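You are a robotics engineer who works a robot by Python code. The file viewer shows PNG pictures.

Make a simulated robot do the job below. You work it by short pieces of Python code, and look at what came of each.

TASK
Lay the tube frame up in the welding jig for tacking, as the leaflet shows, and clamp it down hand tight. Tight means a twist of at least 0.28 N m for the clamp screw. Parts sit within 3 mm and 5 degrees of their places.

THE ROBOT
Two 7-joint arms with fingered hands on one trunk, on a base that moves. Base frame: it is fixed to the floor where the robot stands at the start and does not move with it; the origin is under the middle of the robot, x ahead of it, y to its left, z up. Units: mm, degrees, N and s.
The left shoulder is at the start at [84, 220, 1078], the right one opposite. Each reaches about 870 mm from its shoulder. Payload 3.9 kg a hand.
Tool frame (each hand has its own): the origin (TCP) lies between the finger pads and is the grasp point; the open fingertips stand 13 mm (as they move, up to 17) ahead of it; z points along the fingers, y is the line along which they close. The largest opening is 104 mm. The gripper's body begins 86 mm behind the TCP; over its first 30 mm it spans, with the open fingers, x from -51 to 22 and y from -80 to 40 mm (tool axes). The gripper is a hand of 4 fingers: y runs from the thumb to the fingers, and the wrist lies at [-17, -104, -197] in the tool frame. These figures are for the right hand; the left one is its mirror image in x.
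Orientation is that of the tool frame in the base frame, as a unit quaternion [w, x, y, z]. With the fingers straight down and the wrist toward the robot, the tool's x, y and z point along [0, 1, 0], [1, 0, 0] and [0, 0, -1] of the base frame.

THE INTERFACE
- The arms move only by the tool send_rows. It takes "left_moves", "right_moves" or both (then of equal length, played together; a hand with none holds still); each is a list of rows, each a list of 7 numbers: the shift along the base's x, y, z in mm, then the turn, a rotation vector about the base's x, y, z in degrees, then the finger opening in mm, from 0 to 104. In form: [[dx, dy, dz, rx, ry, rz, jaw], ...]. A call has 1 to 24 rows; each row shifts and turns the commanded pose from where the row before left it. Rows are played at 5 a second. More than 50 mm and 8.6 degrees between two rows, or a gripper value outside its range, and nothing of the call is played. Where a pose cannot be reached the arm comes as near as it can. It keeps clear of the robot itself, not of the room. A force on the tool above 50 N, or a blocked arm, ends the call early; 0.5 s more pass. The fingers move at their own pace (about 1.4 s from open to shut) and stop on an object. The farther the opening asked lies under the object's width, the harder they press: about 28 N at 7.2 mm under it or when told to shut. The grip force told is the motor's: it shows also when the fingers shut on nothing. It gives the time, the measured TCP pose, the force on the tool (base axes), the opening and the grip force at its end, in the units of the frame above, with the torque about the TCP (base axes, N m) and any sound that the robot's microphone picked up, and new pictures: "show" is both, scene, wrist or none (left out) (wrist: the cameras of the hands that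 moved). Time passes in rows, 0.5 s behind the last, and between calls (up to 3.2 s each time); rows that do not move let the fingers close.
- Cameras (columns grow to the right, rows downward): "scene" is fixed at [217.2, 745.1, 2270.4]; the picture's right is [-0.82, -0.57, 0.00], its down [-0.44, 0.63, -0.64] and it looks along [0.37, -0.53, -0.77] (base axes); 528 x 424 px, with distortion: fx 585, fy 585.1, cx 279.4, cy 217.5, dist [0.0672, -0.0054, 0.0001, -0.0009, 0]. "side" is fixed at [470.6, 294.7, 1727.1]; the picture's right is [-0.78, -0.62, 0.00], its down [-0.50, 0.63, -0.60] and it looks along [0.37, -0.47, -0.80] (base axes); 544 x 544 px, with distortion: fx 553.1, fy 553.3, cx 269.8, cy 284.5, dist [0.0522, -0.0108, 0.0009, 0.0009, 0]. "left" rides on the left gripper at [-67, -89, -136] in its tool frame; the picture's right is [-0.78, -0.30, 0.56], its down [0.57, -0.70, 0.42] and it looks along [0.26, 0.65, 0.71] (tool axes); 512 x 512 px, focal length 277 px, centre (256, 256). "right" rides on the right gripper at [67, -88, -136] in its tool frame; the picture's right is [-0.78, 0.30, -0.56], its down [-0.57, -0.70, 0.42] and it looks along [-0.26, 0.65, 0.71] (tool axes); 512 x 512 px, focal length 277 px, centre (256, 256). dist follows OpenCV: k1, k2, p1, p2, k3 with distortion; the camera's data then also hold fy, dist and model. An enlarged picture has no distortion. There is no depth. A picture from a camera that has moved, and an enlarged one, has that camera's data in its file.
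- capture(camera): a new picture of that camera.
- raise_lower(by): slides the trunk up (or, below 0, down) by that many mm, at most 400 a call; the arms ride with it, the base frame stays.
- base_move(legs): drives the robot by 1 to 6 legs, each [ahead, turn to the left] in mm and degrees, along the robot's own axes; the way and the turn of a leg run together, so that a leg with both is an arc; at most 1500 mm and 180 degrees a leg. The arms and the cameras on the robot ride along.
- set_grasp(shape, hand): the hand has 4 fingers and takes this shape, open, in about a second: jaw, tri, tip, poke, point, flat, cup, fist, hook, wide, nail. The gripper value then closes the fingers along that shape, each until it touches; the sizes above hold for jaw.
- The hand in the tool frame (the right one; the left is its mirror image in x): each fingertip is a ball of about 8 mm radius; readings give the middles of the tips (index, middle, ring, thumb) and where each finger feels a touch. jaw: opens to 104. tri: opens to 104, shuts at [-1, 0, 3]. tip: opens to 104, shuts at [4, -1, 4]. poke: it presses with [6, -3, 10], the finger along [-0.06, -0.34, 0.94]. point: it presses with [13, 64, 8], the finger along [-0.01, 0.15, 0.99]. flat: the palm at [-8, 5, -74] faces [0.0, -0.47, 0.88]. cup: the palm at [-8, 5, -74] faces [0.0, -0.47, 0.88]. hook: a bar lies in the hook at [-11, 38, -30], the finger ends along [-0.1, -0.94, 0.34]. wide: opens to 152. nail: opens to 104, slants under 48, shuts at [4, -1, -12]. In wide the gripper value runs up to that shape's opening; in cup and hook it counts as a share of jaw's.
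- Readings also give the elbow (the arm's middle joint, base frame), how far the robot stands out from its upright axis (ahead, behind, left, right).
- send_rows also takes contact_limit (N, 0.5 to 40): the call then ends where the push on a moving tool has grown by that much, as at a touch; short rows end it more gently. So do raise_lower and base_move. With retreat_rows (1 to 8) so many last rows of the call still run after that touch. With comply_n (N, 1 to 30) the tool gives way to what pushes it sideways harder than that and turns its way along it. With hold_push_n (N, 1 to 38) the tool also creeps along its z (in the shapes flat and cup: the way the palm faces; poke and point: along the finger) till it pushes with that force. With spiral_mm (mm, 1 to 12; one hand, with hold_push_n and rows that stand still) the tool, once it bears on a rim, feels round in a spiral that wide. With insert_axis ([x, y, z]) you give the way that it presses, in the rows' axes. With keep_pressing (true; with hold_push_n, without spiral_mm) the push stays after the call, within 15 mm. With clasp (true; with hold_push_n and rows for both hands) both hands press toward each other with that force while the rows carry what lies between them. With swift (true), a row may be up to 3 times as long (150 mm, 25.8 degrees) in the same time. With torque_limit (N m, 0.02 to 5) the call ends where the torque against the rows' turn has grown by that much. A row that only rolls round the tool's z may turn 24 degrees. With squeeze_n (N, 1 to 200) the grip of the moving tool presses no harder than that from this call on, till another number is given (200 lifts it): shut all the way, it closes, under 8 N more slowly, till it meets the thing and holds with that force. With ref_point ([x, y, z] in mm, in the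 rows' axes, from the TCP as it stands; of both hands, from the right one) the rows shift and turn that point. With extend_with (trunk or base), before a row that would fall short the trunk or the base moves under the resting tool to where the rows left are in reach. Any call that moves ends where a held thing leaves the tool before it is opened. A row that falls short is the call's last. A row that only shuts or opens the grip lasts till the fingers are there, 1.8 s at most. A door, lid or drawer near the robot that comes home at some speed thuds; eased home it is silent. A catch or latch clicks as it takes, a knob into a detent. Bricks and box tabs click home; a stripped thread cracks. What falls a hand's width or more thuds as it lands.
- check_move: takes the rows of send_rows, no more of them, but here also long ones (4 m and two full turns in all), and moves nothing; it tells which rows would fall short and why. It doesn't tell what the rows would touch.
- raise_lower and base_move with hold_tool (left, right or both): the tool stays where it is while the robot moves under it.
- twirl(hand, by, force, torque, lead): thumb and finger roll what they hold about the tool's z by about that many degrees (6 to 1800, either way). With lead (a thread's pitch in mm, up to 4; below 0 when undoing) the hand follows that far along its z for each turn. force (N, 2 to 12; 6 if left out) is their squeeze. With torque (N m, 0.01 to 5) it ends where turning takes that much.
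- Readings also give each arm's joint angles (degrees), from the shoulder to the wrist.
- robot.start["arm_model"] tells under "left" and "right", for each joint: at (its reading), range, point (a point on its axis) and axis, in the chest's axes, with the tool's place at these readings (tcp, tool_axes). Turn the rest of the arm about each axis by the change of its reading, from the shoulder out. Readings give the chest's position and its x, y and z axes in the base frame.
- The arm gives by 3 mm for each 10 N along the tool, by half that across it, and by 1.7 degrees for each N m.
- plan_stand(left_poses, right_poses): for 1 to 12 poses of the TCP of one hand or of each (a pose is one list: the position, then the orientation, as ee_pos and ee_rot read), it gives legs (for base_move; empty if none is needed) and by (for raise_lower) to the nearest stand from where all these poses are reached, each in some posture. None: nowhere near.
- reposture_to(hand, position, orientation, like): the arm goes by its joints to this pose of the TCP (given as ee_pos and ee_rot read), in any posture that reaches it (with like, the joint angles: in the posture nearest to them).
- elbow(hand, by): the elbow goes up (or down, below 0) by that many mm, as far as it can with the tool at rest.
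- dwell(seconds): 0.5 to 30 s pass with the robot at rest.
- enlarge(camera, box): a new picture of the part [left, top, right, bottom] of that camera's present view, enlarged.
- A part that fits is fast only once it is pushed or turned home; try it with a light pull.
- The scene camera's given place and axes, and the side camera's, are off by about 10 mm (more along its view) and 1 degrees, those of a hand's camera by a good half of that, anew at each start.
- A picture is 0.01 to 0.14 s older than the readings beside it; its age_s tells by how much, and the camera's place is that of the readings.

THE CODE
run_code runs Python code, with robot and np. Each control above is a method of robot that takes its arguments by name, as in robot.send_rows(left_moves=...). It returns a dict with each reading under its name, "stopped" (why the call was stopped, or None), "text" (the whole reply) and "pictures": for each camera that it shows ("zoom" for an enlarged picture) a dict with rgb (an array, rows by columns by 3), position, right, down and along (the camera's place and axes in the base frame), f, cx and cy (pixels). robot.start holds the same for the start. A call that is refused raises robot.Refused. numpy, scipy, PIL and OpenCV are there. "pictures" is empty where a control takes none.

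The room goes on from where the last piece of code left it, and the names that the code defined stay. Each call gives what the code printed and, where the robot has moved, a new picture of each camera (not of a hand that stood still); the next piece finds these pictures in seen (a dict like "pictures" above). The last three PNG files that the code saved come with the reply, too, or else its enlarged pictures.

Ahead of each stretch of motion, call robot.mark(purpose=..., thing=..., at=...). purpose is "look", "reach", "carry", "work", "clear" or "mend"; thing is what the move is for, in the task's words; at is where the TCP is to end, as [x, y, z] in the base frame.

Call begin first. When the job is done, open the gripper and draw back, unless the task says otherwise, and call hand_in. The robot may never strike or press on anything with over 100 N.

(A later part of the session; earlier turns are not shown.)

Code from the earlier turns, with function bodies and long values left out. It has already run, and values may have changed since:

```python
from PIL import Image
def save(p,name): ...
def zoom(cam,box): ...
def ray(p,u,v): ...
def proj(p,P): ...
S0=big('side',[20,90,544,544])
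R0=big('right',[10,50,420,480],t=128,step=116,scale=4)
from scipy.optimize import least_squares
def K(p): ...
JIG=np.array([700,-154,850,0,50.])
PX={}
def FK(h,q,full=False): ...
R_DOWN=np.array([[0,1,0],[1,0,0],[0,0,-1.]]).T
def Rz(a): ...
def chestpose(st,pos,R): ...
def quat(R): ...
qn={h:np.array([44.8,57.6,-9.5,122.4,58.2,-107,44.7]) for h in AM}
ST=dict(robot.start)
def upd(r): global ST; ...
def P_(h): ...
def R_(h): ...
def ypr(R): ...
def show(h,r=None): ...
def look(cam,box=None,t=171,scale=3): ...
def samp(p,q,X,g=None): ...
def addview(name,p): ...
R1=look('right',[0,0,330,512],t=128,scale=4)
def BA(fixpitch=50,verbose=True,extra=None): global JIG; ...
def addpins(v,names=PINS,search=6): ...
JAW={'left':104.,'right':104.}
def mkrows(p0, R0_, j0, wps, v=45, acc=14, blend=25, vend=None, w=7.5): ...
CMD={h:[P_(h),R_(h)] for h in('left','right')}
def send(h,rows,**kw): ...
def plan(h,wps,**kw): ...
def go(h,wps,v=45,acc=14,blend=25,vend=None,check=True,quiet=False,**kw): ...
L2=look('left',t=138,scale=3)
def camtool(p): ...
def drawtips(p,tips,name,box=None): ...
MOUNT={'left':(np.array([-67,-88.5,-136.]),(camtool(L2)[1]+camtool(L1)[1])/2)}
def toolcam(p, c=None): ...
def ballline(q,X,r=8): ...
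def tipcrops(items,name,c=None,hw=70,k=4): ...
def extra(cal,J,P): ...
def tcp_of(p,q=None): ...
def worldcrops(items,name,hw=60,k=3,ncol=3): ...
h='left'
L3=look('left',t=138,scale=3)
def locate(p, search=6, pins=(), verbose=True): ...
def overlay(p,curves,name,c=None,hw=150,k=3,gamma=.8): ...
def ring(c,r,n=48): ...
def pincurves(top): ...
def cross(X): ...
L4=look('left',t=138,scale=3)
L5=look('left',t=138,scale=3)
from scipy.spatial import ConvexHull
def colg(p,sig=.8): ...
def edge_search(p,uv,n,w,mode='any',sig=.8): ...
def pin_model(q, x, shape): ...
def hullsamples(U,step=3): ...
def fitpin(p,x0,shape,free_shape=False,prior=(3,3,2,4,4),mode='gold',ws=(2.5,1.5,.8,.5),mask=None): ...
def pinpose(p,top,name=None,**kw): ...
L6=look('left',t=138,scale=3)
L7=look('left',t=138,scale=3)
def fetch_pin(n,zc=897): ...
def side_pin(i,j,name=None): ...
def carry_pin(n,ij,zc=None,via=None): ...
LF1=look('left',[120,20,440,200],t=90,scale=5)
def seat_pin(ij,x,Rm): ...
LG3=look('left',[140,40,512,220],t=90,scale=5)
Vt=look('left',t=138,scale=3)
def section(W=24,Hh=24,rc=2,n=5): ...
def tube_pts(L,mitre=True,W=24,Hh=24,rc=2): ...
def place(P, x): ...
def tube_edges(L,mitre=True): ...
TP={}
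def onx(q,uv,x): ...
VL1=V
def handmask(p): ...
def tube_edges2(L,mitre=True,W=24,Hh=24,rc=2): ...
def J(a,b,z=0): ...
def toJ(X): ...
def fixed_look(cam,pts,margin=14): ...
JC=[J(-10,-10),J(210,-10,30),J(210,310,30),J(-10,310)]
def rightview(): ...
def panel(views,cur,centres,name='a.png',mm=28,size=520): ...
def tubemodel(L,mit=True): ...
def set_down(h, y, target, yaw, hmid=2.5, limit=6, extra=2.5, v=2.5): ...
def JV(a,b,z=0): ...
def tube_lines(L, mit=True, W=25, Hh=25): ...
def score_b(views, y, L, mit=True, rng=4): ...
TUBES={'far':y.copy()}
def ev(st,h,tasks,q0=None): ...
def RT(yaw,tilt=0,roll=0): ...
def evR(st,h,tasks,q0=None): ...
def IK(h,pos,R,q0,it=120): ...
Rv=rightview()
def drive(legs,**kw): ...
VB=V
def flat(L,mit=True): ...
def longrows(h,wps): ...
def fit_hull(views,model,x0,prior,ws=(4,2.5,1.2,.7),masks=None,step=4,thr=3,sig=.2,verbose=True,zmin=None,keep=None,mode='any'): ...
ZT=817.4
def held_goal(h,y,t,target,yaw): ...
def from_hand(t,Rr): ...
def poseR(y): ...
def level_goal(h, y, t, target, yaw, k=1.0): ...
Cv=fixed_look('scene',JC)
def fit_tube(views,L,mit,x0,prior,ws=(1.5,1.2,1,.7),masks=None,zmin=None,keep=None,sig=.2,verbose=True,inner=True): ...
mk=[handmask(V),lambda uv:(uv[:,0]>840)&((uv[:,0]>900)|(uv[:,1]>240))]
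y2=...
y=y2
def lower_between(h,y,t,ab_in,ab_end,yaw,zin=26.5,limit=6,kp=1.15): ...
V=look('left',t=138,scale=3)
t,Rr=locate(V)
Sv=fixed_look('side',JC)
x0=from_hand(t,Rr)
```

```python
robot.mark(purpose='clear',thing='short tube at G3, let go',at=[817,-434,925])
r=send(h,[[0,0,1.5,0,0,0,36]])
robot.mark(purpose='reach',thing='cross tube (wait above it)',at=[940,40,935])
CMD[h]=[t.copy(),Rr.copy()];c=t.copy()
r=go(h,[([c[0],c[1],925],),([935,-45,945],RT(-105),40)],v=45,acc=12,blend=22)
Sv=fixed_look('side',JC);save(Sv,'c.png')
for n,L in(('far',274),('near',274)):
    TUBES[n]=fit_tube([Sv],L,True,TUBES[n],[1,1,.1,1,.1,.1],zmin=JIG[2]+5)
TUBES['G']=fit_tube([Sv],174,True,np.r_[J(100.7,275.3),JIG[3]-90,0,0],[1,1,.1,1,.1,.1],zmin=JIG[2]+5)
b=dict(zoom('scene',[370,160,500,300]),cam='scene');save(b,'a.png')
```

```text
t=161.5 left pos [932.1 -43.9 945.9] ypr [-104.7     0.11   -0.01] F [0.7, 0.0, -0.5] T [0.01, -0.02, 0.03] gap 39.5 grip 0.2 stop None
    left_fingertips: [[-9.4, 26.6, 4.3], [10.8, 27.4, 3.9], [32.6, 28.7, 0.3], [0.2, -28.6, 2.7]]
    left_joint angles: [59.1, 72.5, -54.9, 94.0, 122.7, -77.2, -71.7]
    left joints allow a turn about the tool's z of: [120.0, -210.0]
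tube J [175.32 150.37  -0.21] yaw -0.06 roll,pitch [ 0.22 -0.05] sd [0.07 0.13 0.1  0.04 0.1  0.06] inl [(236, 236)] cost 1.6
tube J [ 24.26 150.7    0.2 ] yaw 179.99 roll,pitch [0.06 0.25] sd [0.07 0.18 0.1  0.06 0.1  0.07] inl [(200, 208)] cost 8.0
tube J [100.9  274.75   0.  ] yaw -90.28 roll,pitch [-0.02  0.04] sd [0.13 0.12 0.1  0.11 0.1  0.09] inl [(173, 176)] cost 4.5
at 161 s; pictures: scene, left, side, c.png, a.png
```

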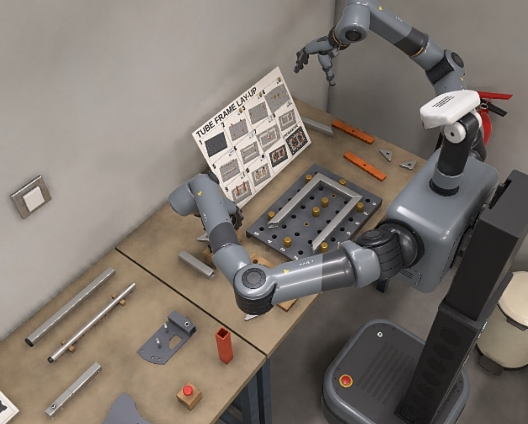

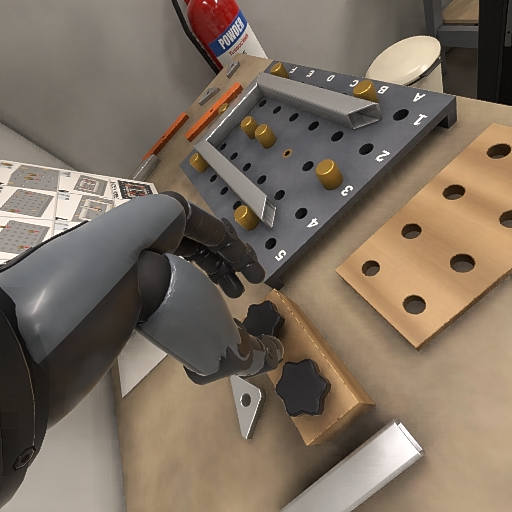

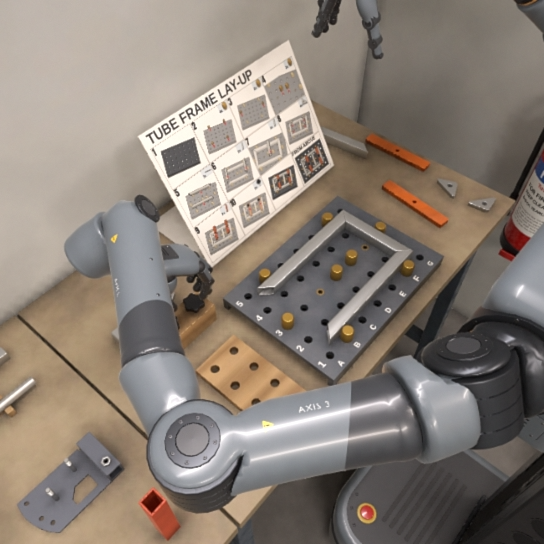

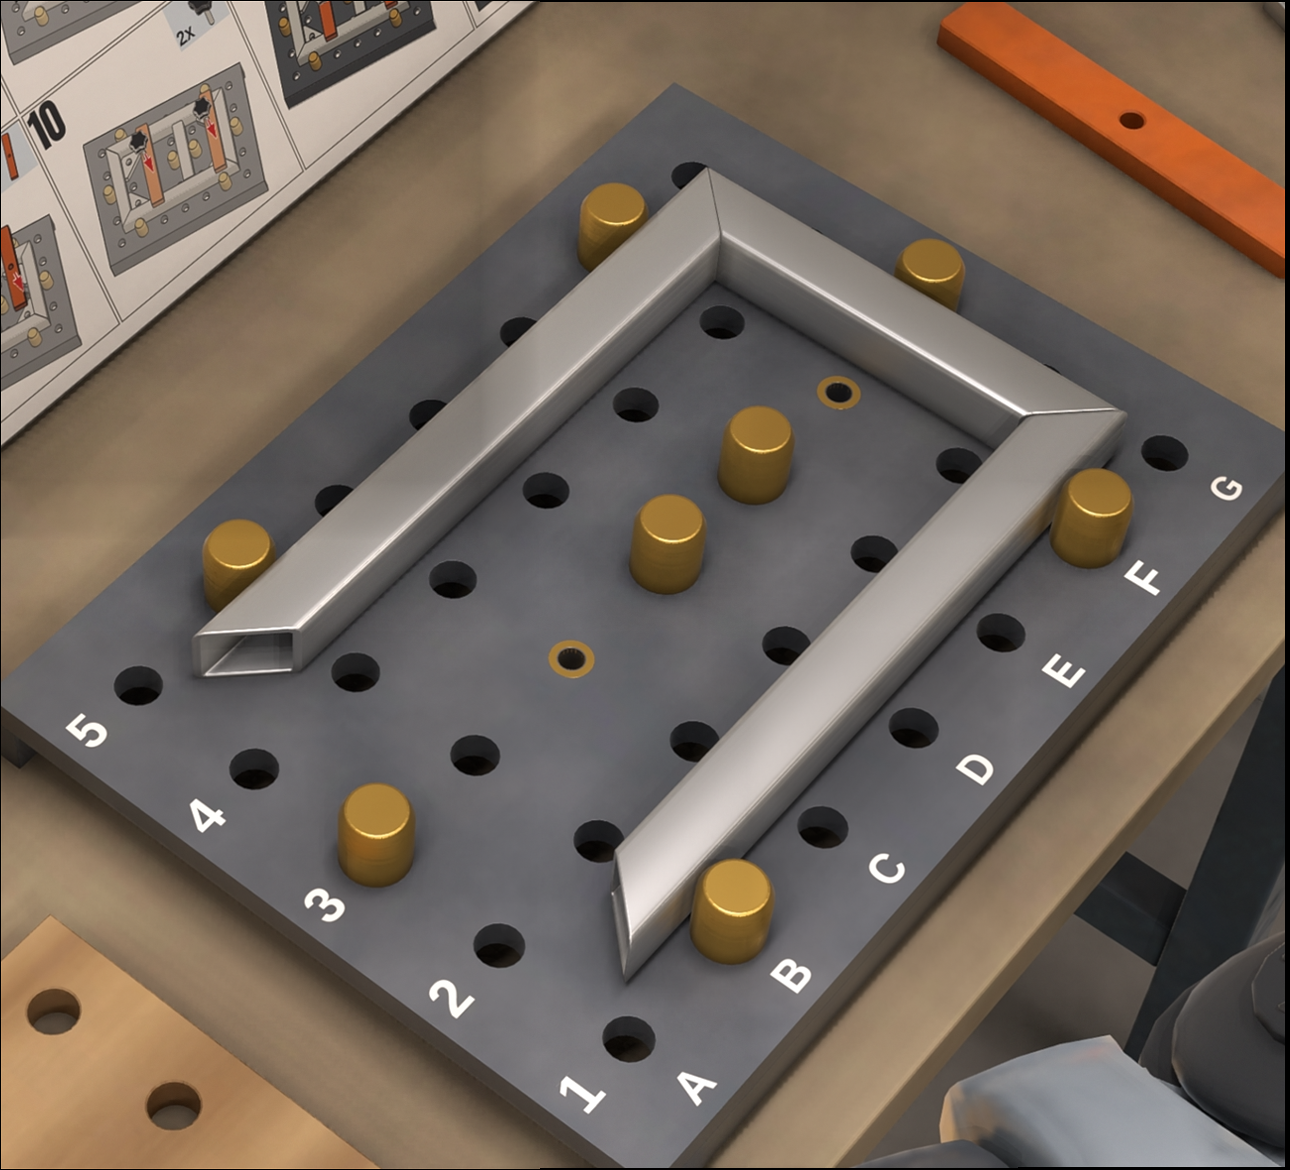

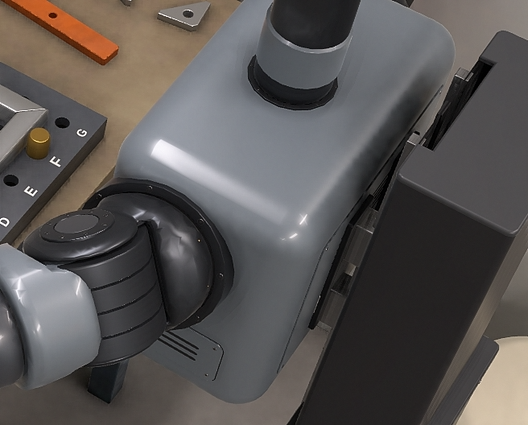

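```python
c=K(b);cp=np.array(ST['chest position']);Rb=Rz(ST['robot x, y, heading'][2])
for uv in[(250,400),(150,355),(150,150),(300,220)]:
    d=Rb.T@ray(c,*uv);o=Rb.T@(c['position']-cp)
    print(uv,[(o+d*(yy-o[1])/d[1]).round() for yy in(130,150)])
yS2=TP['S2'][:4].copy();gS2=place(np.array([[0,-33,18.5]]),yS2)[0];print(gS2)
RS2=RT(yS2[3],0,-5)
for st in[(431,-246,8.4,103),(440,-246,8.4,103)]:
    evR(st,'right',[('S2',gS2,RS2),('S2p',J(133,25,19),RT(86.7,0,-3)),('S2pup',J(133,25,60),RT(86.7,0,-3))])
    evR(st,'left',[('X',(990,47,837),RT(-93)),('Xp',J(133,175,19),RT(-93)),('g2',(1032,-58,826),RT(-18))])
st=(371.7,-248.6,-3.6,103)
Pre=np.array([940,-700,1130.]);Rpre=RT(yS2[3]-12,0,-5)
evR(st,'right',[('pre',Pre,Rpre)])
print(robot.check_move(right_moves=longrows('right',[(Pre,Rpre)]))['text'])
```

```text
(250, 400) [array([ -30.,  130., -148.]), array([ -35.,  150., -119.])]
(150, 355) [array([  61.,  130., -165.]), array([  54.,  150., -136.])]
(150, 150) [array([103., 130.,  73.]), array([ 95., 150.,  97.])]
(300, 220) [array([-20., 130.,  83.]), array([-25., 150., 106.])]
[1060.65719485 -674.93468532  836.15713265]
S2 right e 0 m 23 [  43   61  -27   43  103  -92 -105] elbow [ 745. -649. 1098.] wrist(chest) [ 551. -620. -141.]
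S2p right e 0 m 11 [ 27  44 -49 133  51 -69  -5] elbow [ 703. -607.  989.] wrist(chest) [ 389. -100. -108.]
S2pup right e 0 m 8 [ 30  45 -45 136  56 -73  -2] elbow [ 718. -604. 1000.] wrist(chest) [ 389. -100.  -67.]
X left e 0 m 33 [ 48  48 -42  75 101 -82 -77] elbow [ 663.  186. 1072.] wrist(chest) [ 633.  307. -140.]
Xp left e 0 m 28 [ 50  27 -65 116  67 -66 -14] elbow [ 701.   90. 1020.] wrist(chest) [ 410.  -44. -109.]
g2 left e 0 m 45 [ 35  39 -45  99  35 -61  28] elbow [630. 156. 997.] wrist(chest) [ 536.  160. -151.]
S2 right e 0 m 24 [  39   63  -25   49  105  -91 -103] elbow [ 740. -661. 1095.] wrist(chest) [ 542. -619. -141.]
S2p right e 0 m 9 [ 26  44 -50 135  50 -69  -4] elbow [ 709. -609.  987.] wrist(chest) [ 380.  -98. -108.]
S2pup right e 0 m 6 [ 29  45 -46 138  55 -74  -1] elbow [ 724. -606.  999.] wrist(chest) [380. -98. -67.]
X left e 0 m 33 [ 47  50 -42  78 102 -82 -76] elbow [ 664.  192. 1070.] wrist(chest) [ 624.  309. -140.]
Xp left e 0 m 27 [ 50  27 -65 117  65 -66 -12] elbow [ 708.   92. 1018.] wrist(chest) [ 401.  -43. -109.]
g2 left e 0 m 43 [ 33  40 -45 101  35 -61  28] elbow [632. 160. 995.] wrist(chest) [ 527.  161. -151.]
pre right e 0 m 16 [ 74  77 -47  63 123 -99 -74] elbow [ 595. -719. 1235.] wrist(chest) [ 586. -519.  153.]
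right hand would fall short: row 1 (row 1: joint 7 at its end (1 is at the shoulder); short by 171.0 mm and 66.0 degrees; another posture of the arm reaches the last pose; with extend_with the robot looks for a place from which the rows are in reach)
right fingertips at the last pose, as now bent (base frame): [[938.0, -640.0, 1126.0], [961.0, -642.0, 1127.0], [984.0, -646.0, 1133.0], [931.0, -759.0, 1129.0]]
at 161 s; pictures: scene, side
```

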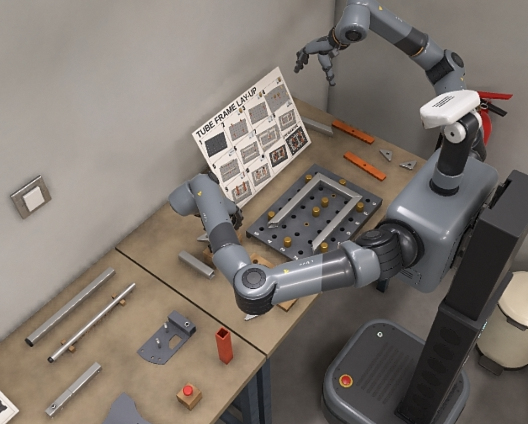

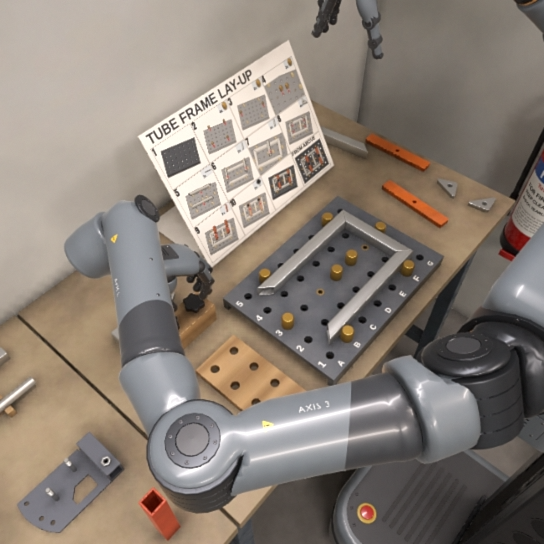

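```python
qr=np.array(ST['right_joint angles'])
def trace(h,q0,q1,st,n=9):
    for s in np.linspace(0,1,n):
        p,Rt,P,_=FK(h,q0+(q1-q0)*s,True);W=lambda v:(Rz(st[2])@v+[st[0],st[1],1071+st[3]]).round()
        print(round(s,2),'tcp',W(p),'wrist',W(P[5]),'elbow',W(P[3]),'cam',W(p+Rt@[67 if h=='right' else -67,-89,-136]))
Pre=np.array([880,-700,1120.])
q1,e,m=IK('right',*chestpose(st,Pre,Rpre),qn['right']);print(q1.round(),e,m);trace('right',qr,q1,st)
q2,e,m=IK('right',*chestpose(st,Pre,Rpre),np.r_[q1[:4],q1[4]-180,-q1[5],q1[6]+180]);print(q2.round(),e,m);trace('right',qr,q2,st)
```

```text
[ 50.  85. -22.  81. 124. -99. -68.] 0.0007642251101030727 16.259822885165804
0.0 tcp [ 925. -494. 1208.] wrist [ 820. -504. 1405.] elbow [ 615. -708. 1221.] cam [ 841. -421. 1344.]
0.12 tcp [ 914. -392. 1282.] wrist [ 813. -534. 1421.] elbow [ 605. -715. 1216.] cam [ 820. -430. 1426.]
0.25 tcp [ 904. -372. 1424.] wrist [ 813. -576. 1436.] elbow [ 596. -721. 1213.] cam [ 822. -502. 1509.]
0.38 tcp [ 932. -467. 1553.] wrist [ 820. -625. 1442.] elbow [ 586. -727. 1210.] cam [ 851. -623. 1542.]
0.5 tcp [ 995. -632. 1582.] wrist [ 832. -677. 1437.] elbow [ 575. -733. 1207.] cam [ 887. -742. 1498.]
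0.62 tcp [1052. -776. 1483.] wrist [ 845. -726. 1417.] elbow [ 565. -738. 1206.] cam [ 902. -812. 1398.]
0.75 tcp [1058. -826. 1313.] wrist [ 856. -765. 1387.] elbow [ 555. -742. 1205.] cam [ 882. -818. 1301.]
0.88 tcp [ 993. -779. 1171.] wrist [ 862. -791. 1351.] elbow [ 545. -746. 1205.] cam [ 837. -792. 1250.]
1.0 tcp [ 880. -700. 1120.] wrist [ 864. -803. 1317.] elbow [ 535. -749. 1205.] cam [ 789. -776. 1250.]
[ 61.  88. -51.  63. -49.  96.  89.] 0.0008919115948787006 19.091591061677917
0.0 tcp [ 925. -494. 1208.] wrist [ 820. -504. 1405.] elbow [ 615. -708. 1221.] cam [ 841. -421. 1344.]
0.12 tcp [ 930. -495. 1194.] wrist [ 839. -533. 1394.] elbow [ 606. -714. 1220.] cam [ 893. -450. 1360.]
0.25 tcp [ 942. -507. 1186.] wrist [ 855. -565. 1383.] elbow [ 597. -720. 1220.] cam [ 940. -509. 1362.]
0.38 tcp [ 954. -534. 1177.] wrist [ 867. -599. 1372.] elbow [ 587. -725. 1220.] cam [ 967. -587. 1344.]
0.5 tcp [ 959. -571. 1163.] wrist [ 876. -637. 1360.] elbow [ 578. -730. 1220.] cam [ 963. -667. 1311.]
0.62 tcp [ 954. -613. 1147.] wrist [ 881. -676. 1348.] elbow [ 568. -735. 1221.] cam [ 929. -732. 1274.]
0.75 tcp [ 935. -652. 1131.] wrist [ 880. -718. 1337.] elbow [ 558. -739. 1222.] cam [ 876. -770. 1247.]
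0.88 tcp [ 908. -681. 1120.] wrist [ 875. -760. 1326.] elbow [ 548. -743. 1223.] cam [ 824. -781. 1238.]
1.0 tcp [ 880. -700. 1120.] wrist [ 864. -803. 1317.] elbow [ 538. -746. 1225.] cam [ 789. -776. 1250.]
at 161 s; pictures: none, as the robot has not moved
```

```python
Pre=np.array([860,-700,1170.])
q1,e,m=IK('right',*chestpose(st,Pre,Rpre),qn['right']);print(q1.round(),e,m)
robot.mark(purpose='reach',thing='second short tube',at=list(gS2))
try:
    r=upd(robot.reposture_to(hand='right',position=list(map(float,Pre)),orientation=[float(v) for v in quat(Rpre)],like=[float(v) for v in q1]));show('right',r)
    CMD['right']=[P_('right'),R_('right')]
except robot.Refused as ex: print('refused',ex)
```

```text
[  55.   90.  -24.   81.  128. -102.  -65.] 0.0006704527440523206 12.971472076468615
t=167.2 right pos [ 860.7 -699.4 1168.9] ypr [81.39 -0.03 -4.94] F [0.4, -0.8, 0.4] T [0.01, 0.01, -0.01] gap 103.7 grip 0.2 stop None
    right_fingertips: [[12.3, 58.8, 2.7], [-10.7, 59.3, 3.9], [-34.7, 59.6, 0.7], [-0.1, -59.6, 0.9]]
    right_joint angles: [52.5, 88.3, -19.7, 81.8, 127.0, -102.7, -64.5]
at 167 s; pictures: scene, right, side
```

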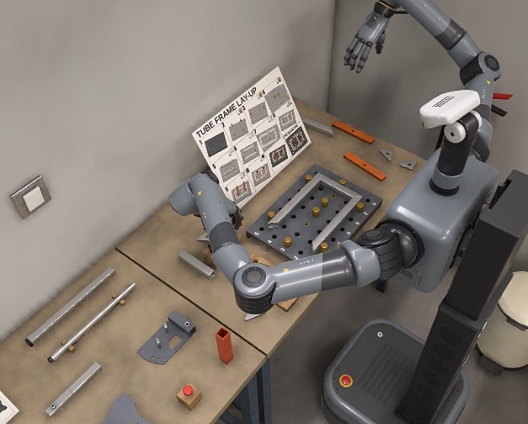

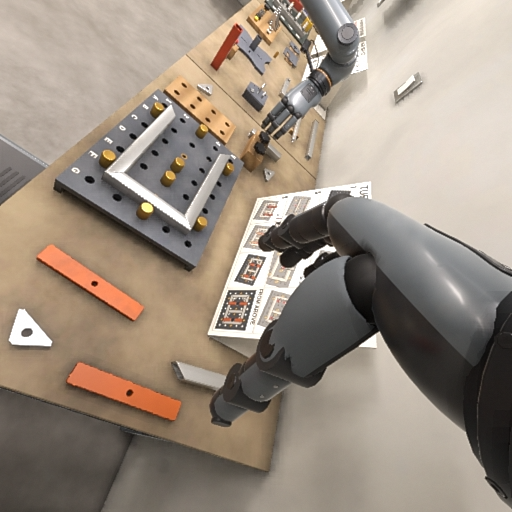

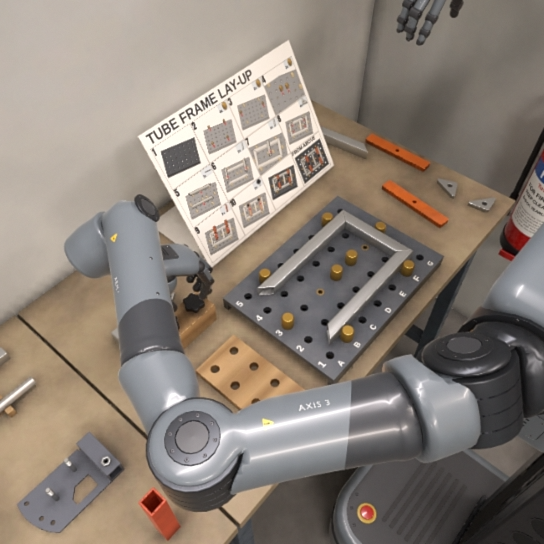

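```python
R2=look('right',[0,60,290,450],t=100,scale=5);t,Rr=locate(R2);print(t-R2['tcp'])
r=drive([[62,12]]);show('right',r);show('left')
R3=look('right',[0,60,330,480],t=100,scale=5);t,Rr=locate(R3);print(t-R3['tcp'])
VL=look('left',t=138,scale=3);tl,Rl=locate(VL);print(tl-VL['tcp']);CMD['left']=[tl.copy(),Rl.copy()]
R0['tcp']=np.array(robot.start['right_ee_pos']);R0['Rt']=R_DOWN
for p in(R0,R1,Rv,R2,R3):
    t_,R_t=tcp_of(p);print('right',(t_-p['tcp']).round(1),(R_t.T@(t_-p['tcp'])).round(1))
for p in(L2,L3,L4,L5,L6,L7,VB,VL1,VL,V,Vt):
    t_,R_t=tcp_of(p);print('left',(t_-p['tcp']).round(1),round(ypr(R_t)[0]))
save(R3,'a.png')
```

```text
located: n 22 rms px 0.05 own [-0.06  0.07 -0.04 -0.06  2.46 -1.02] sd [0.41 0.36 0.29] tcp [ 860.54 -702.53 1169.72] ypr [81.42 -0.06 -5.01] tcp-cmd [-0.16 -3.13  0.82]
[-0.16238907 -3.1291995   0.82373953]
base [432.0, -248.0, 8.1] [431.1, -246.2, 1177.0] None
t=169.0 right pos [1004.6 -585.7 1170.2] ypr [93.32  0.14 -4.93] F [-0.2, -0.6, -0.1] T [0.03, -0.02, -0.01] gap 103.7 grip 0.1 stop None
    right_fingertips: [[12.3, 58.8, 2.7], [-10.7, 59.3, 3.9], [-34.7, 59.6, 0.7], [-0.1, -59.6, 0.9]]
    right_joint angles: [52.7, 88.2, -19.8, 81.6, 126.8, -102.9, -64.5]
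t=169.0 left pos [939.4  69.2 946.8] ypr [-92.52   0.23  -0.01] F [-0.6, 0.0, 0.6] T [-0.02, -0.02, 0.01] gap 39.6 grip 0.0 stop None
located: n 18 rms px 0.04 own [ 0.07 -0.02 -0.09 -0.08  2.49 -1.43] sd [0.41 0.4  0.29] tcp [1004.79 -590.26 1170.9 ] ypr [93.32 -0.02 -5.14] tcp-cmd [ 0.19 -4.56  0.7 ]
[ 0.19481035 -4.56099534  0.69989521]
located: n 13 rms px 0.08 own [-0.09  0.05 -0.07 -1.2   1.56 -0.51] sd [0.38 0.32 0.36] tcp [940.78  69.46 944.65] ypr [-92.68   0.09   0.11] tcp-cmd [-1.22  1.36 -1.35]
[ 1.38012896  0.2625425  -2.15158769]
right [-1.2  1.6 -0.1] [ 1.6 -1.2  0.1]
right [-0.1  0.5  0. ] [ 0.5 -0.2 -0. ]
right [-0.1  0.3  0.1] [ 0.3 -0.1 -0.1]
right [-0.2 -3.1  0.8] [-0.4 -3.1 -0.8]
right [ 0.2 -4.6  0.7] [ 0.  -4.6 -0.7]
left [ 2.3 -0.6 -1. ] -48
left [ 1.  -1.1 -1.2] -48
left [ 2.6 -0.4 -1.5] -48
left [ 1.3 -0.  -1.6] -48
left [ 2.1 -1.  -1.7] -48
left [ 2.1 -1.  -1.7] -48
left [ 1.7 -1.  -2.7] -93
left [ 2.  -0.4 -0.8] -4
left [ 1.4  0.3 -2.2] -93
left [ 1.1 -0.8 -1.3] -95
left [ 1.7 -0.8 -1.8] -48
at 169 s; pictures: scene, right, left, side
```

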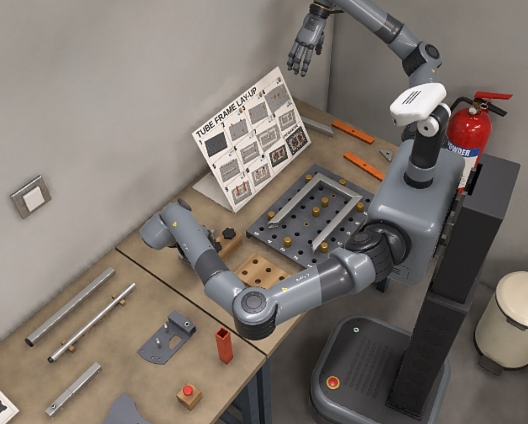

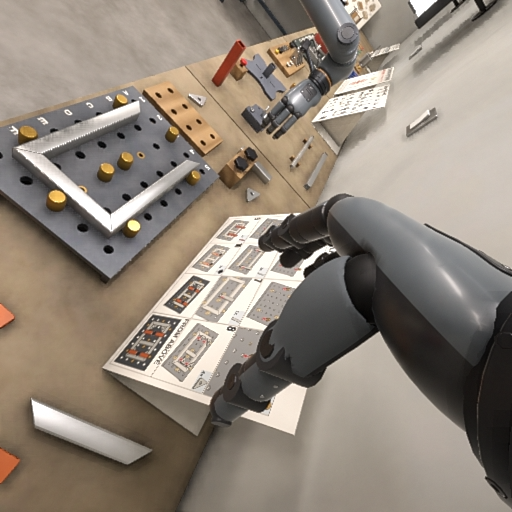

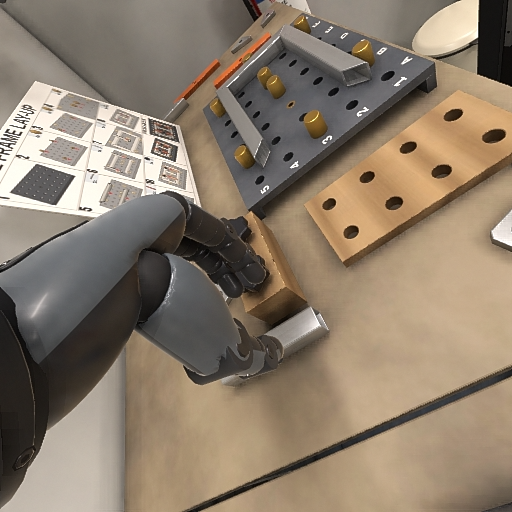

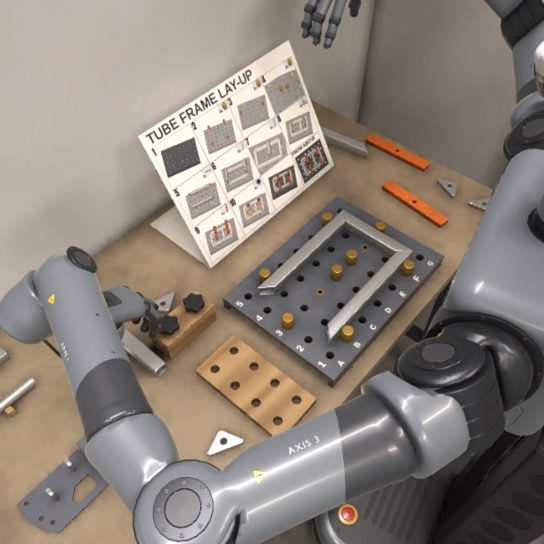

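```python
MOUNT['right']=(MOUNT['right'][0]+[1.5,-2.6,-1.9],MOUNT['right'][1])
t,Rr=tcp_of(R3);CMD['right']=[t.copy(),Rr.copy()]
TP['S2']=fit_tube([R3,R2,R1,LG3,LF1],174,True,np.r_[TP['S2'][:2],ZT,TP['S2'][3],0,0],[2,2,.3,1,.1,.1],ws=(3,2,1.2,.7),zmin=ZT+5);print(TP['S2'])
BR=np.array([991.9,-605.2,ZT+1.5]);TLc=PX['lfTL'];BL=np.array([1019.7,-185,ZT+1.5]);TR_=BR+TLc-BL;print(TR_)
cur=[np.linspace(BR,TR_,80),np.linspace(BR,BR+[190,-12.5,-1],40),place(tube_edges2(174,True,25,25,2.5),TP['S2'])]
ims=[overlay(R3,cur,None,c=[1050,-630,860],hw=520,k=.75),overlay(R2,cur,None,c=[1050,-630,860],hw=390,k=1),overlay(R1,cur,None,c=[1050,-630,900],hw=390,k=1),overlay(S0,cur,None,c=[1050,-610,900],hw=390,k=1)]
W=Image.new('RGB',(1560,1560));[W.paste(im,(780*(i%2),780*(i//2))) for i,im in enumerate(ims)];W.save('b.png')
```

```text
tube J [361.29 507.74 -32.63] yaw 96.88 roll,pitch [-0.03 -0.11] sd [0.07 0.04 0.07 0.03 0.1  0.05] inl [(358, 358), (94, 98), (10, 17), (101, 144), (93, 119)] cost 31.0
[1029.7219325  -678.23441018  816.76485394   93.58940533   -0.02916104   -0.10838998]
[1139.67731918 -614.45569398 1082.31562408]
at 169 s; pictures: b.png
```

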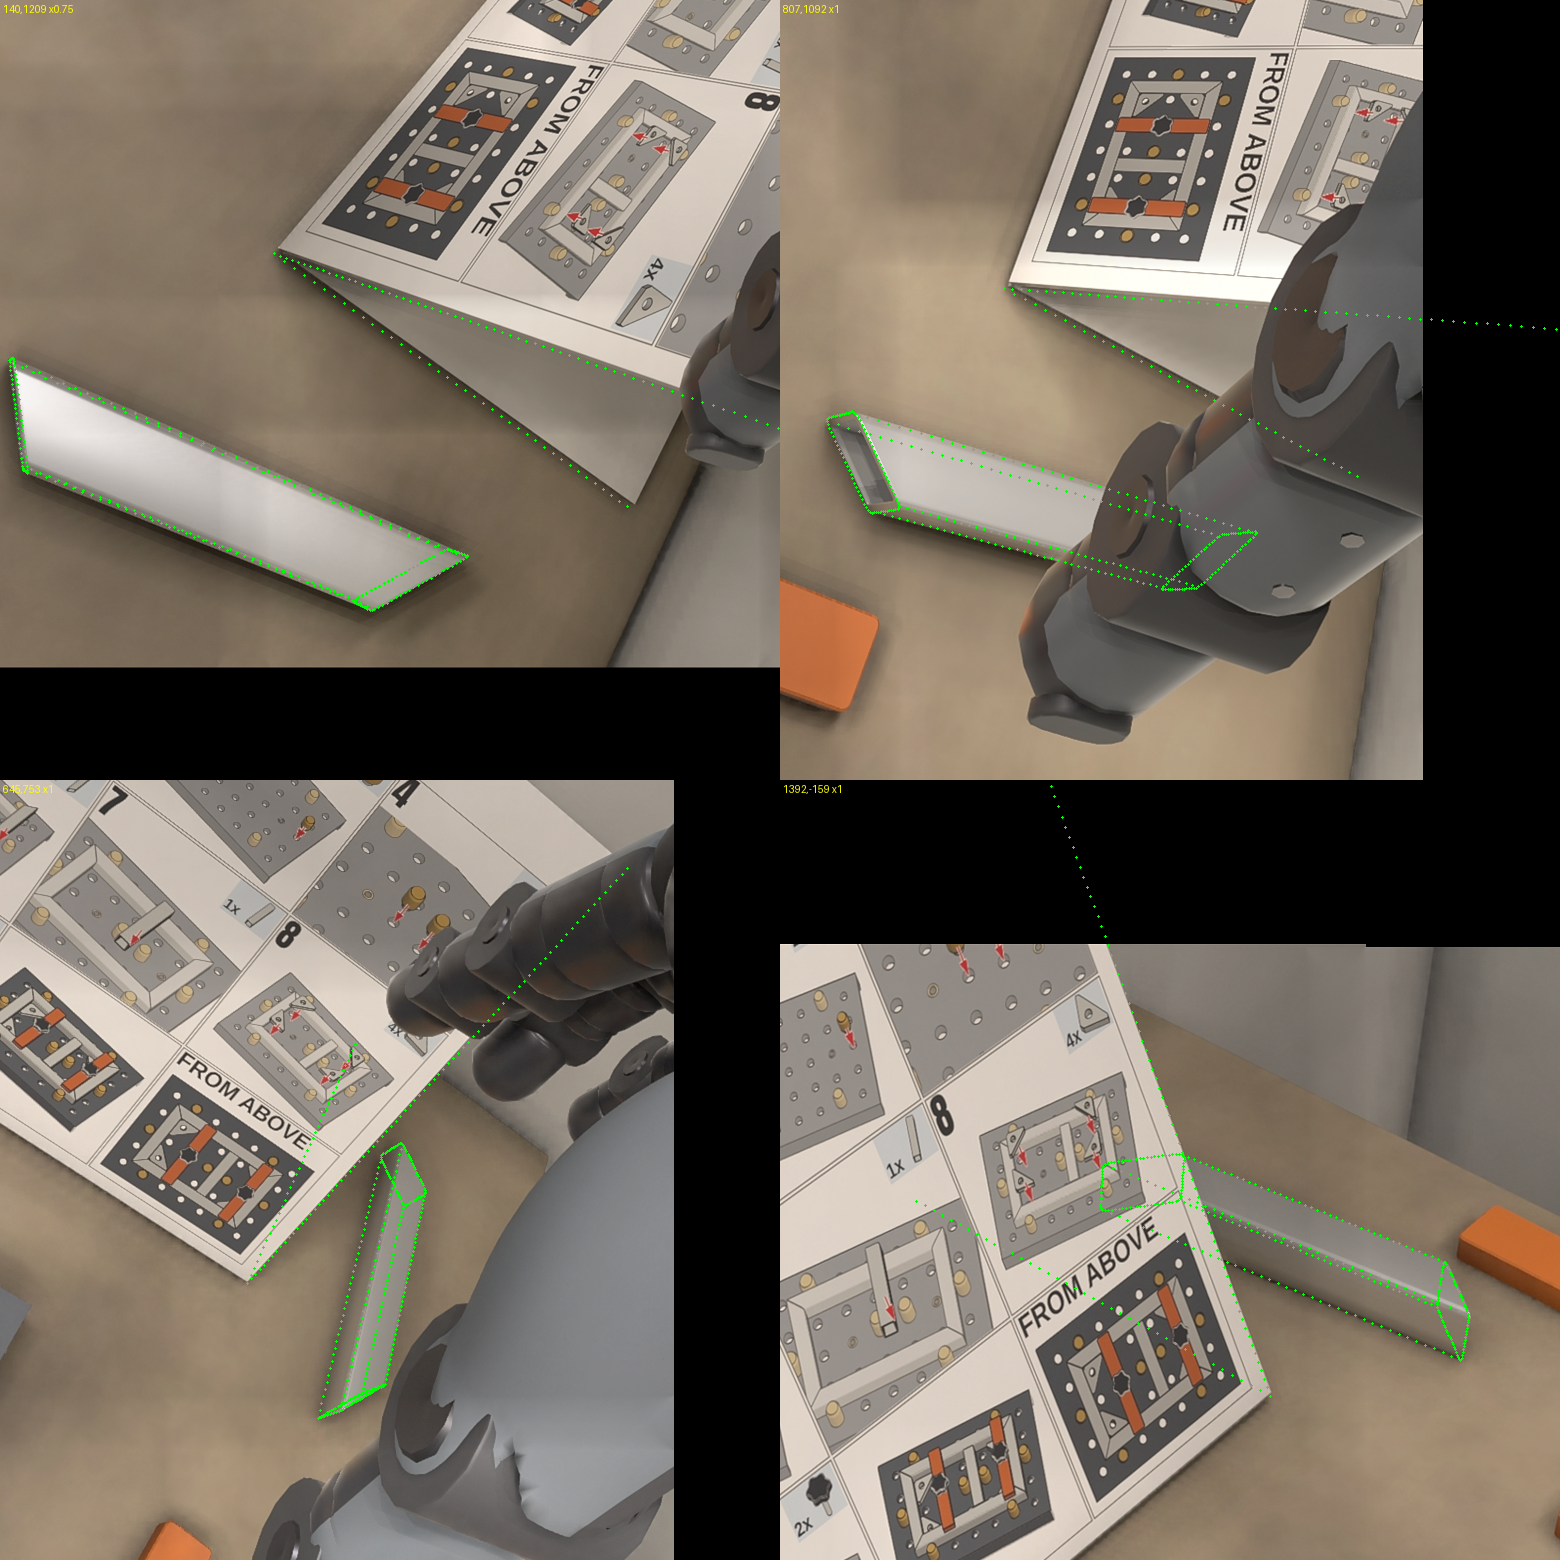

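```python
h='right';yS2=TP['S2'][:4].copy()
gS2=place(np.array([[-1,-33,19.5]]),yS2)[0];RS2=RT(yS2[3],0,-4)
JAW[h]=70
r=go(h,[([1010,-695,1060],RS2,38),(gS2+[-8,-18,70],),(gS2+[0,-1,34],)],v=40,acc=12,vend=6,blend=30)
V=look('right',t=138,scale=3);t,Rr=locate(V);save(V,'b.png')
a=fit_tube([V],174,True,np.r_[yS2,0,0],[3,3,.3,1,.1,.1],ws=(4,3,2,1.2,.7),zmin=ZT+5);print(a,Rr.T@(a[:3]-t))
panel([V],[place(tube_edges2(174,True,25,25,2.5),a)],[place(np.array([[0,s,12]]),a)[0] for s in(72,)])
```

```text
t=172.2 right pos [1061.8 -676.5  871.4] ypr [93.44  0.12 -3.9 ] F [0.1, -0.2, 0.4] T [0.03, -0.02, 0.01] gap 39.3 grip 0.1 stop None
    right_fingertips: [[9.1, 27.3, 4.5], [-10.6, 26.8, 3.4], [-32.3, 27.1, 1.6], [0.0, -27.0, 2.0]]
    right_joint angles: [44.1, 64.8, -29.9, 46.6, 107.6, -93.3, -101.2]
    right joints allow a turn about the tool's z of: [70.0, -10.0]
located: n 3 rms px 0.22 own [ 0.04  0.05  0.   -0.21  1.87 -1.64] sd [0.51 0.6  0.66] tcp [1063.22 -676.69  869.56] ypr [93.41 -0.06 -3.97] tcp-cmd [ 0.5   1.48 -0.7 ]
tube J [360.43 506.94 -32.63] yaw 96.89 roll,pitch [0.01 0.02] sd [0.14 0.2  0.3  0.11 0.1  0.1 ] inl [(186, 187)] cost 1.6
[1028.90763234 -677.38771592  816.75765556   93.59569078    0.01153844    0.01579749] [37.86651392  1.28985787 50.30588461]
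at 172 s; pictures: scene, right, side, b.png, a.png
```

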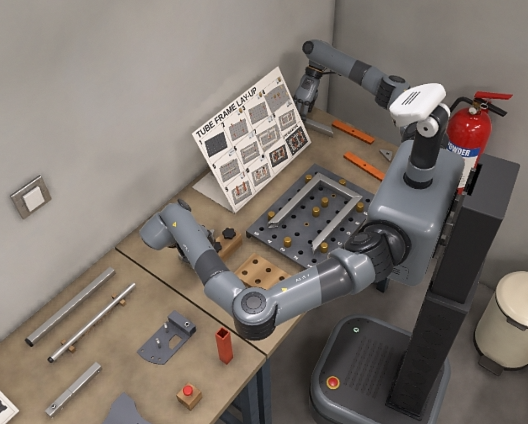

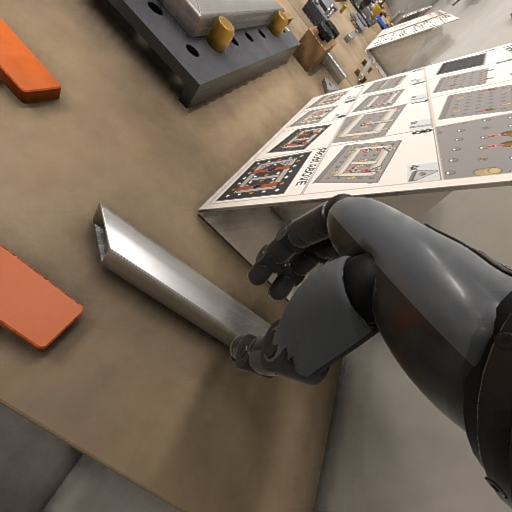

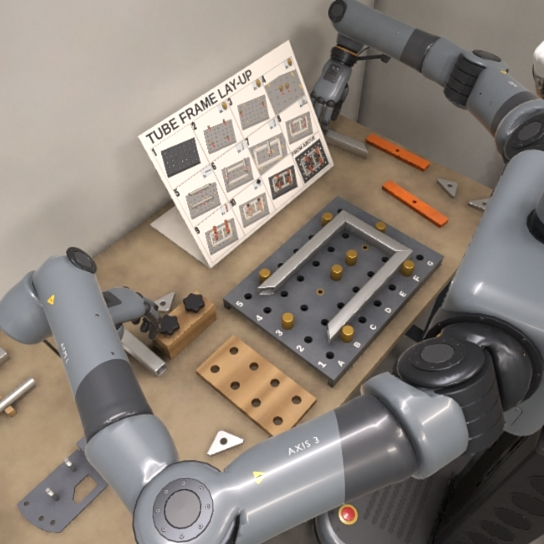

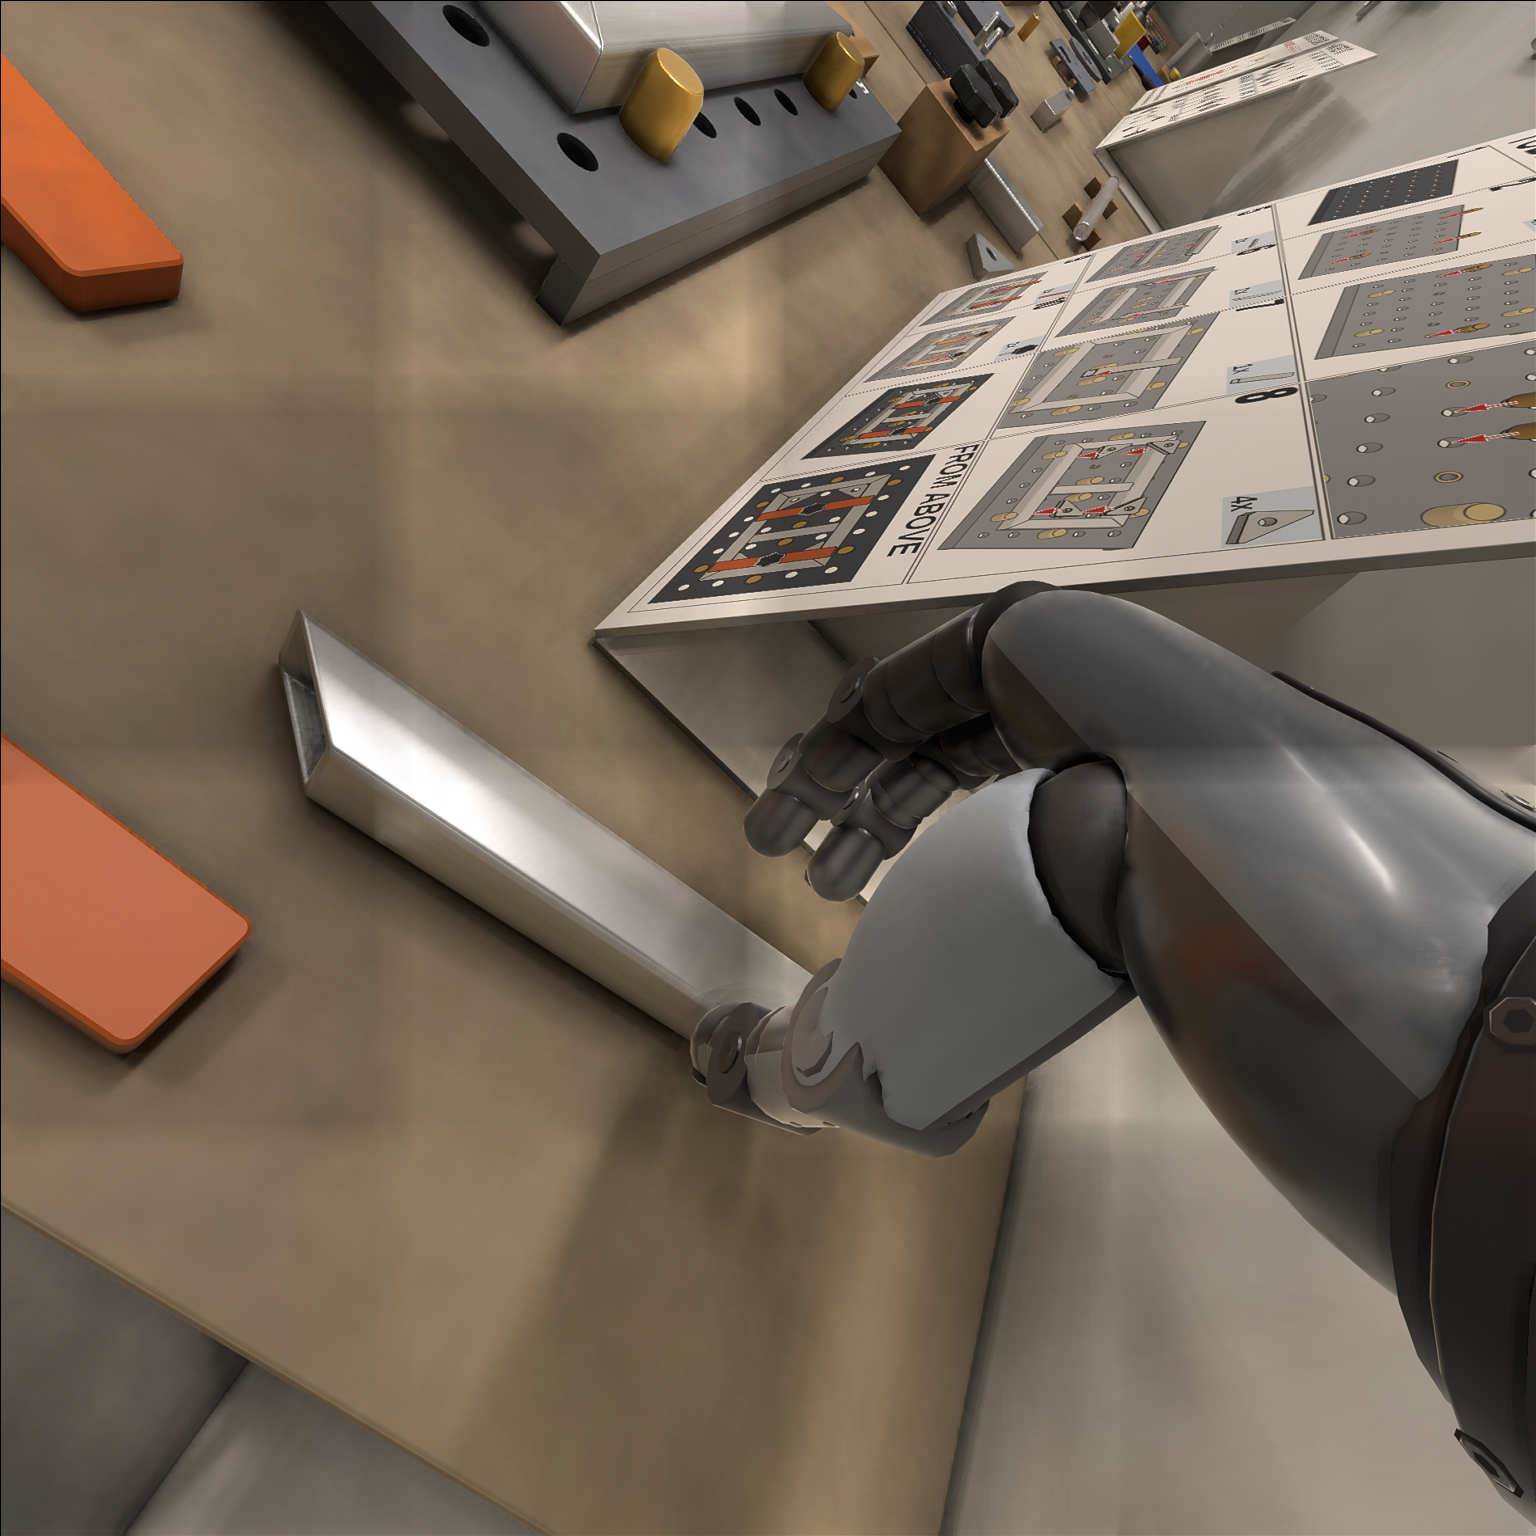

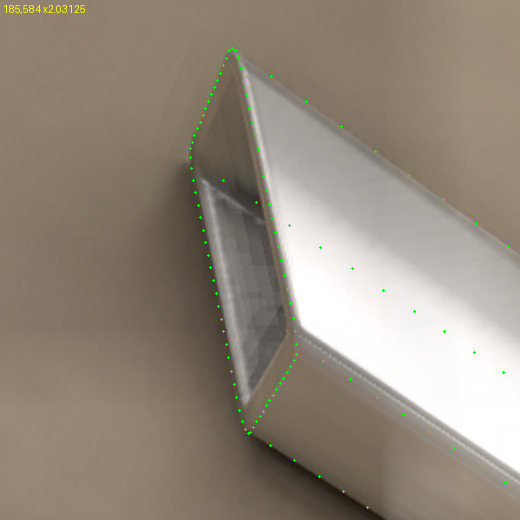

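```python
CMD[h]=[t.copy(),Rr.copy()]
g=place(np.array([[-.3,-32.5,19]]),a)[0]
r=go(h,[([g[0],g[1],g[2]+22],),(g,)],v=5,acc=5,blend=4,contact_limit=4)
assert not r['stopped']
r=send(h,[[0,0,0,0,0,0,4],[0,0,0,0,0,0,4]],squeeze_n=200);show(h,r)
V=look('right',t=138,scale=3);t,Rr=locate(V)
y=fit_tube([V],174,True,np.r_[t+place(np.array([[.3,32.5,-19]]),np.r_[0,0,0,a[3]])[0],a[3],0,0],[3,3,1.5,1.5,.1,.1],ws=(4,3,2,1.2,.7));tube_t=Rr.T@(y[:3]-t);tube_R=Rr.T@poseR(y);print(tube_t)
panel([V],[place(tube_edges2(174,True,25,25,2.5),y)],[place(np.array([[0,s,12]]),y)[0] for s in(72,)])
```

```text
t=174.1 right pos [1059.5 -675.8  836.9] ypr [93.44  0.12 -3.9 ] F [-0.7, 0.2, -0.6] T [0.01, 0.0, -0.01] gap 39.3 grip 0.0 stop None
    right_fingertips: [[9.1, 27.3, 4.5], [-10.6, 26.8, 3.4], [-32.3, 27.1, 1.6], [0.0, -27.0, 2.0]]
    right_joint angles: [43.7, 61.4, -30.2, 42.3, 105.8, -91.6, -104.7]
    right joints allow a turn about the tool's z of: [70.0, -10.0]
t=175.6 right pos [1059.6 -675.7  837. ] ypr [93.44  0.12 -3.9 ] F [0.4, -0.8, -0.6] T [0.06, 0.02, 0.02] gap 23.0 grip 28.0 stop None
    right_mean force: [-0.1, 0.17, 0.12]
    right_fingertips: [[7.7, 17.1, 3.9], [-10.7, 17.0, 3.2], [-30.9, 18.6, 0.3], [-0.3, -19.8, 1.5]]
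    right_touch: [[8.1, 10.6, 2.8], [-11.2, 11.4, 3.3], -, [-0.2, -13.7, 2.0]]
    right_joint angles: [43.8, 61.4, -30.2, 42.2, 105.8, -91.6, -104.7]
    right joints allow a turn about the tool's z of: [70.0, -10.0]
located: n 2 rms px 0.13 own [ 0.01  0.02 -0.02 -0.39  2.56  1.22] sd [0.5  0.81 0.93] tcp [1061.03 -675.16  835.3 ] ypr [93.32 -0.13 -3.96] tcp-cmd [-0.33  0.48 -0.45]
tube J [360.03 507.07 -34.18] yaw 95.73 roll,pitch [-0.05 -0.03] sd [0.17 0.26 0.43 0.12 0.1  0.09] inl [(291, 299)] cost 10.1
[33.92623163 -0.49011619 17.77916484]
at 176 s; pictures: scene, right, side, a.png
```

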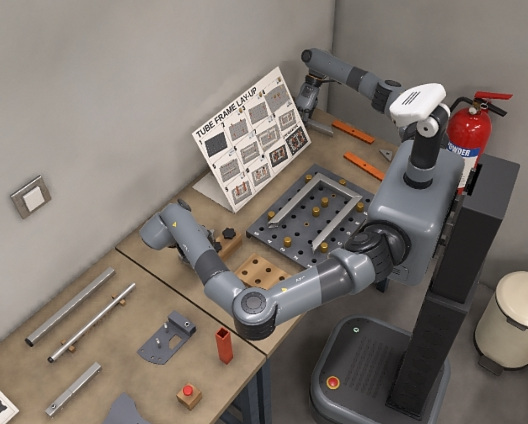

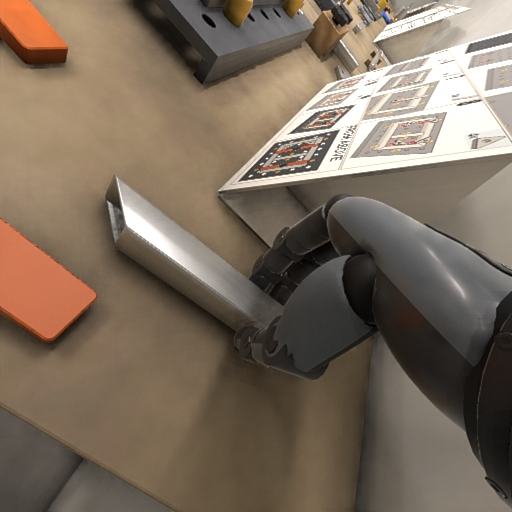

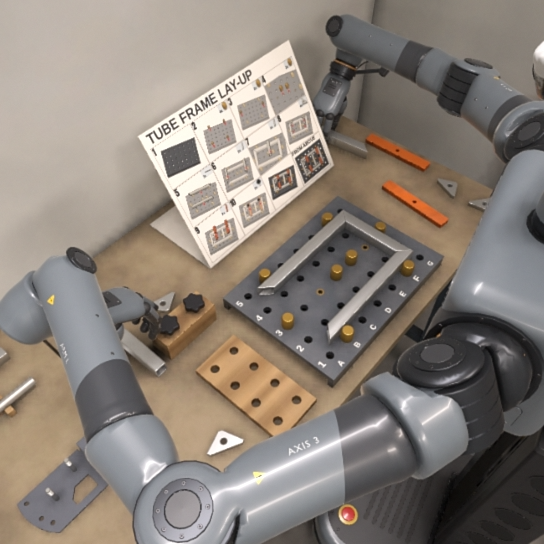

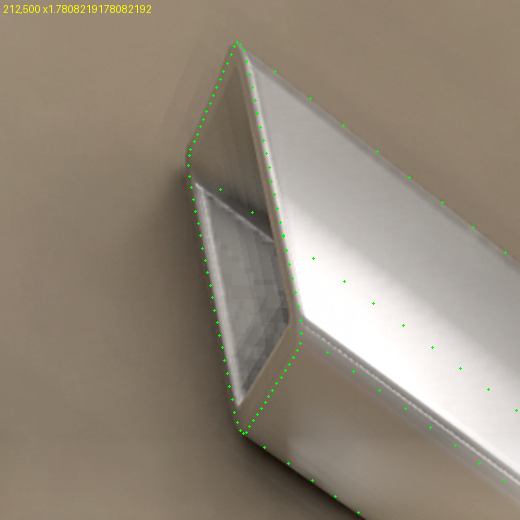

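```python
import inspect
print(h,y,t,ypr(Rr),tube_t,CMD['right'][0],CMD['left'][0],JAW)
```

```text
right [1028.49668693 -677.49552933  815.21550724   92.43940068   -0.04564248   -0.0271786 ] [1061.0339749  -675.16417112  835.29579035] [93.31780822 -0.13051227 -3.95921859] [33.92623163 -0.49011619 17.77916484] [1061.36745628 -675.64472755  835.74875403] [940.78012896  69.4625425  944.64841231] {'left': 40.0, 'right': 4}
at 176 s; pictures: none, as the robot has not moved
```

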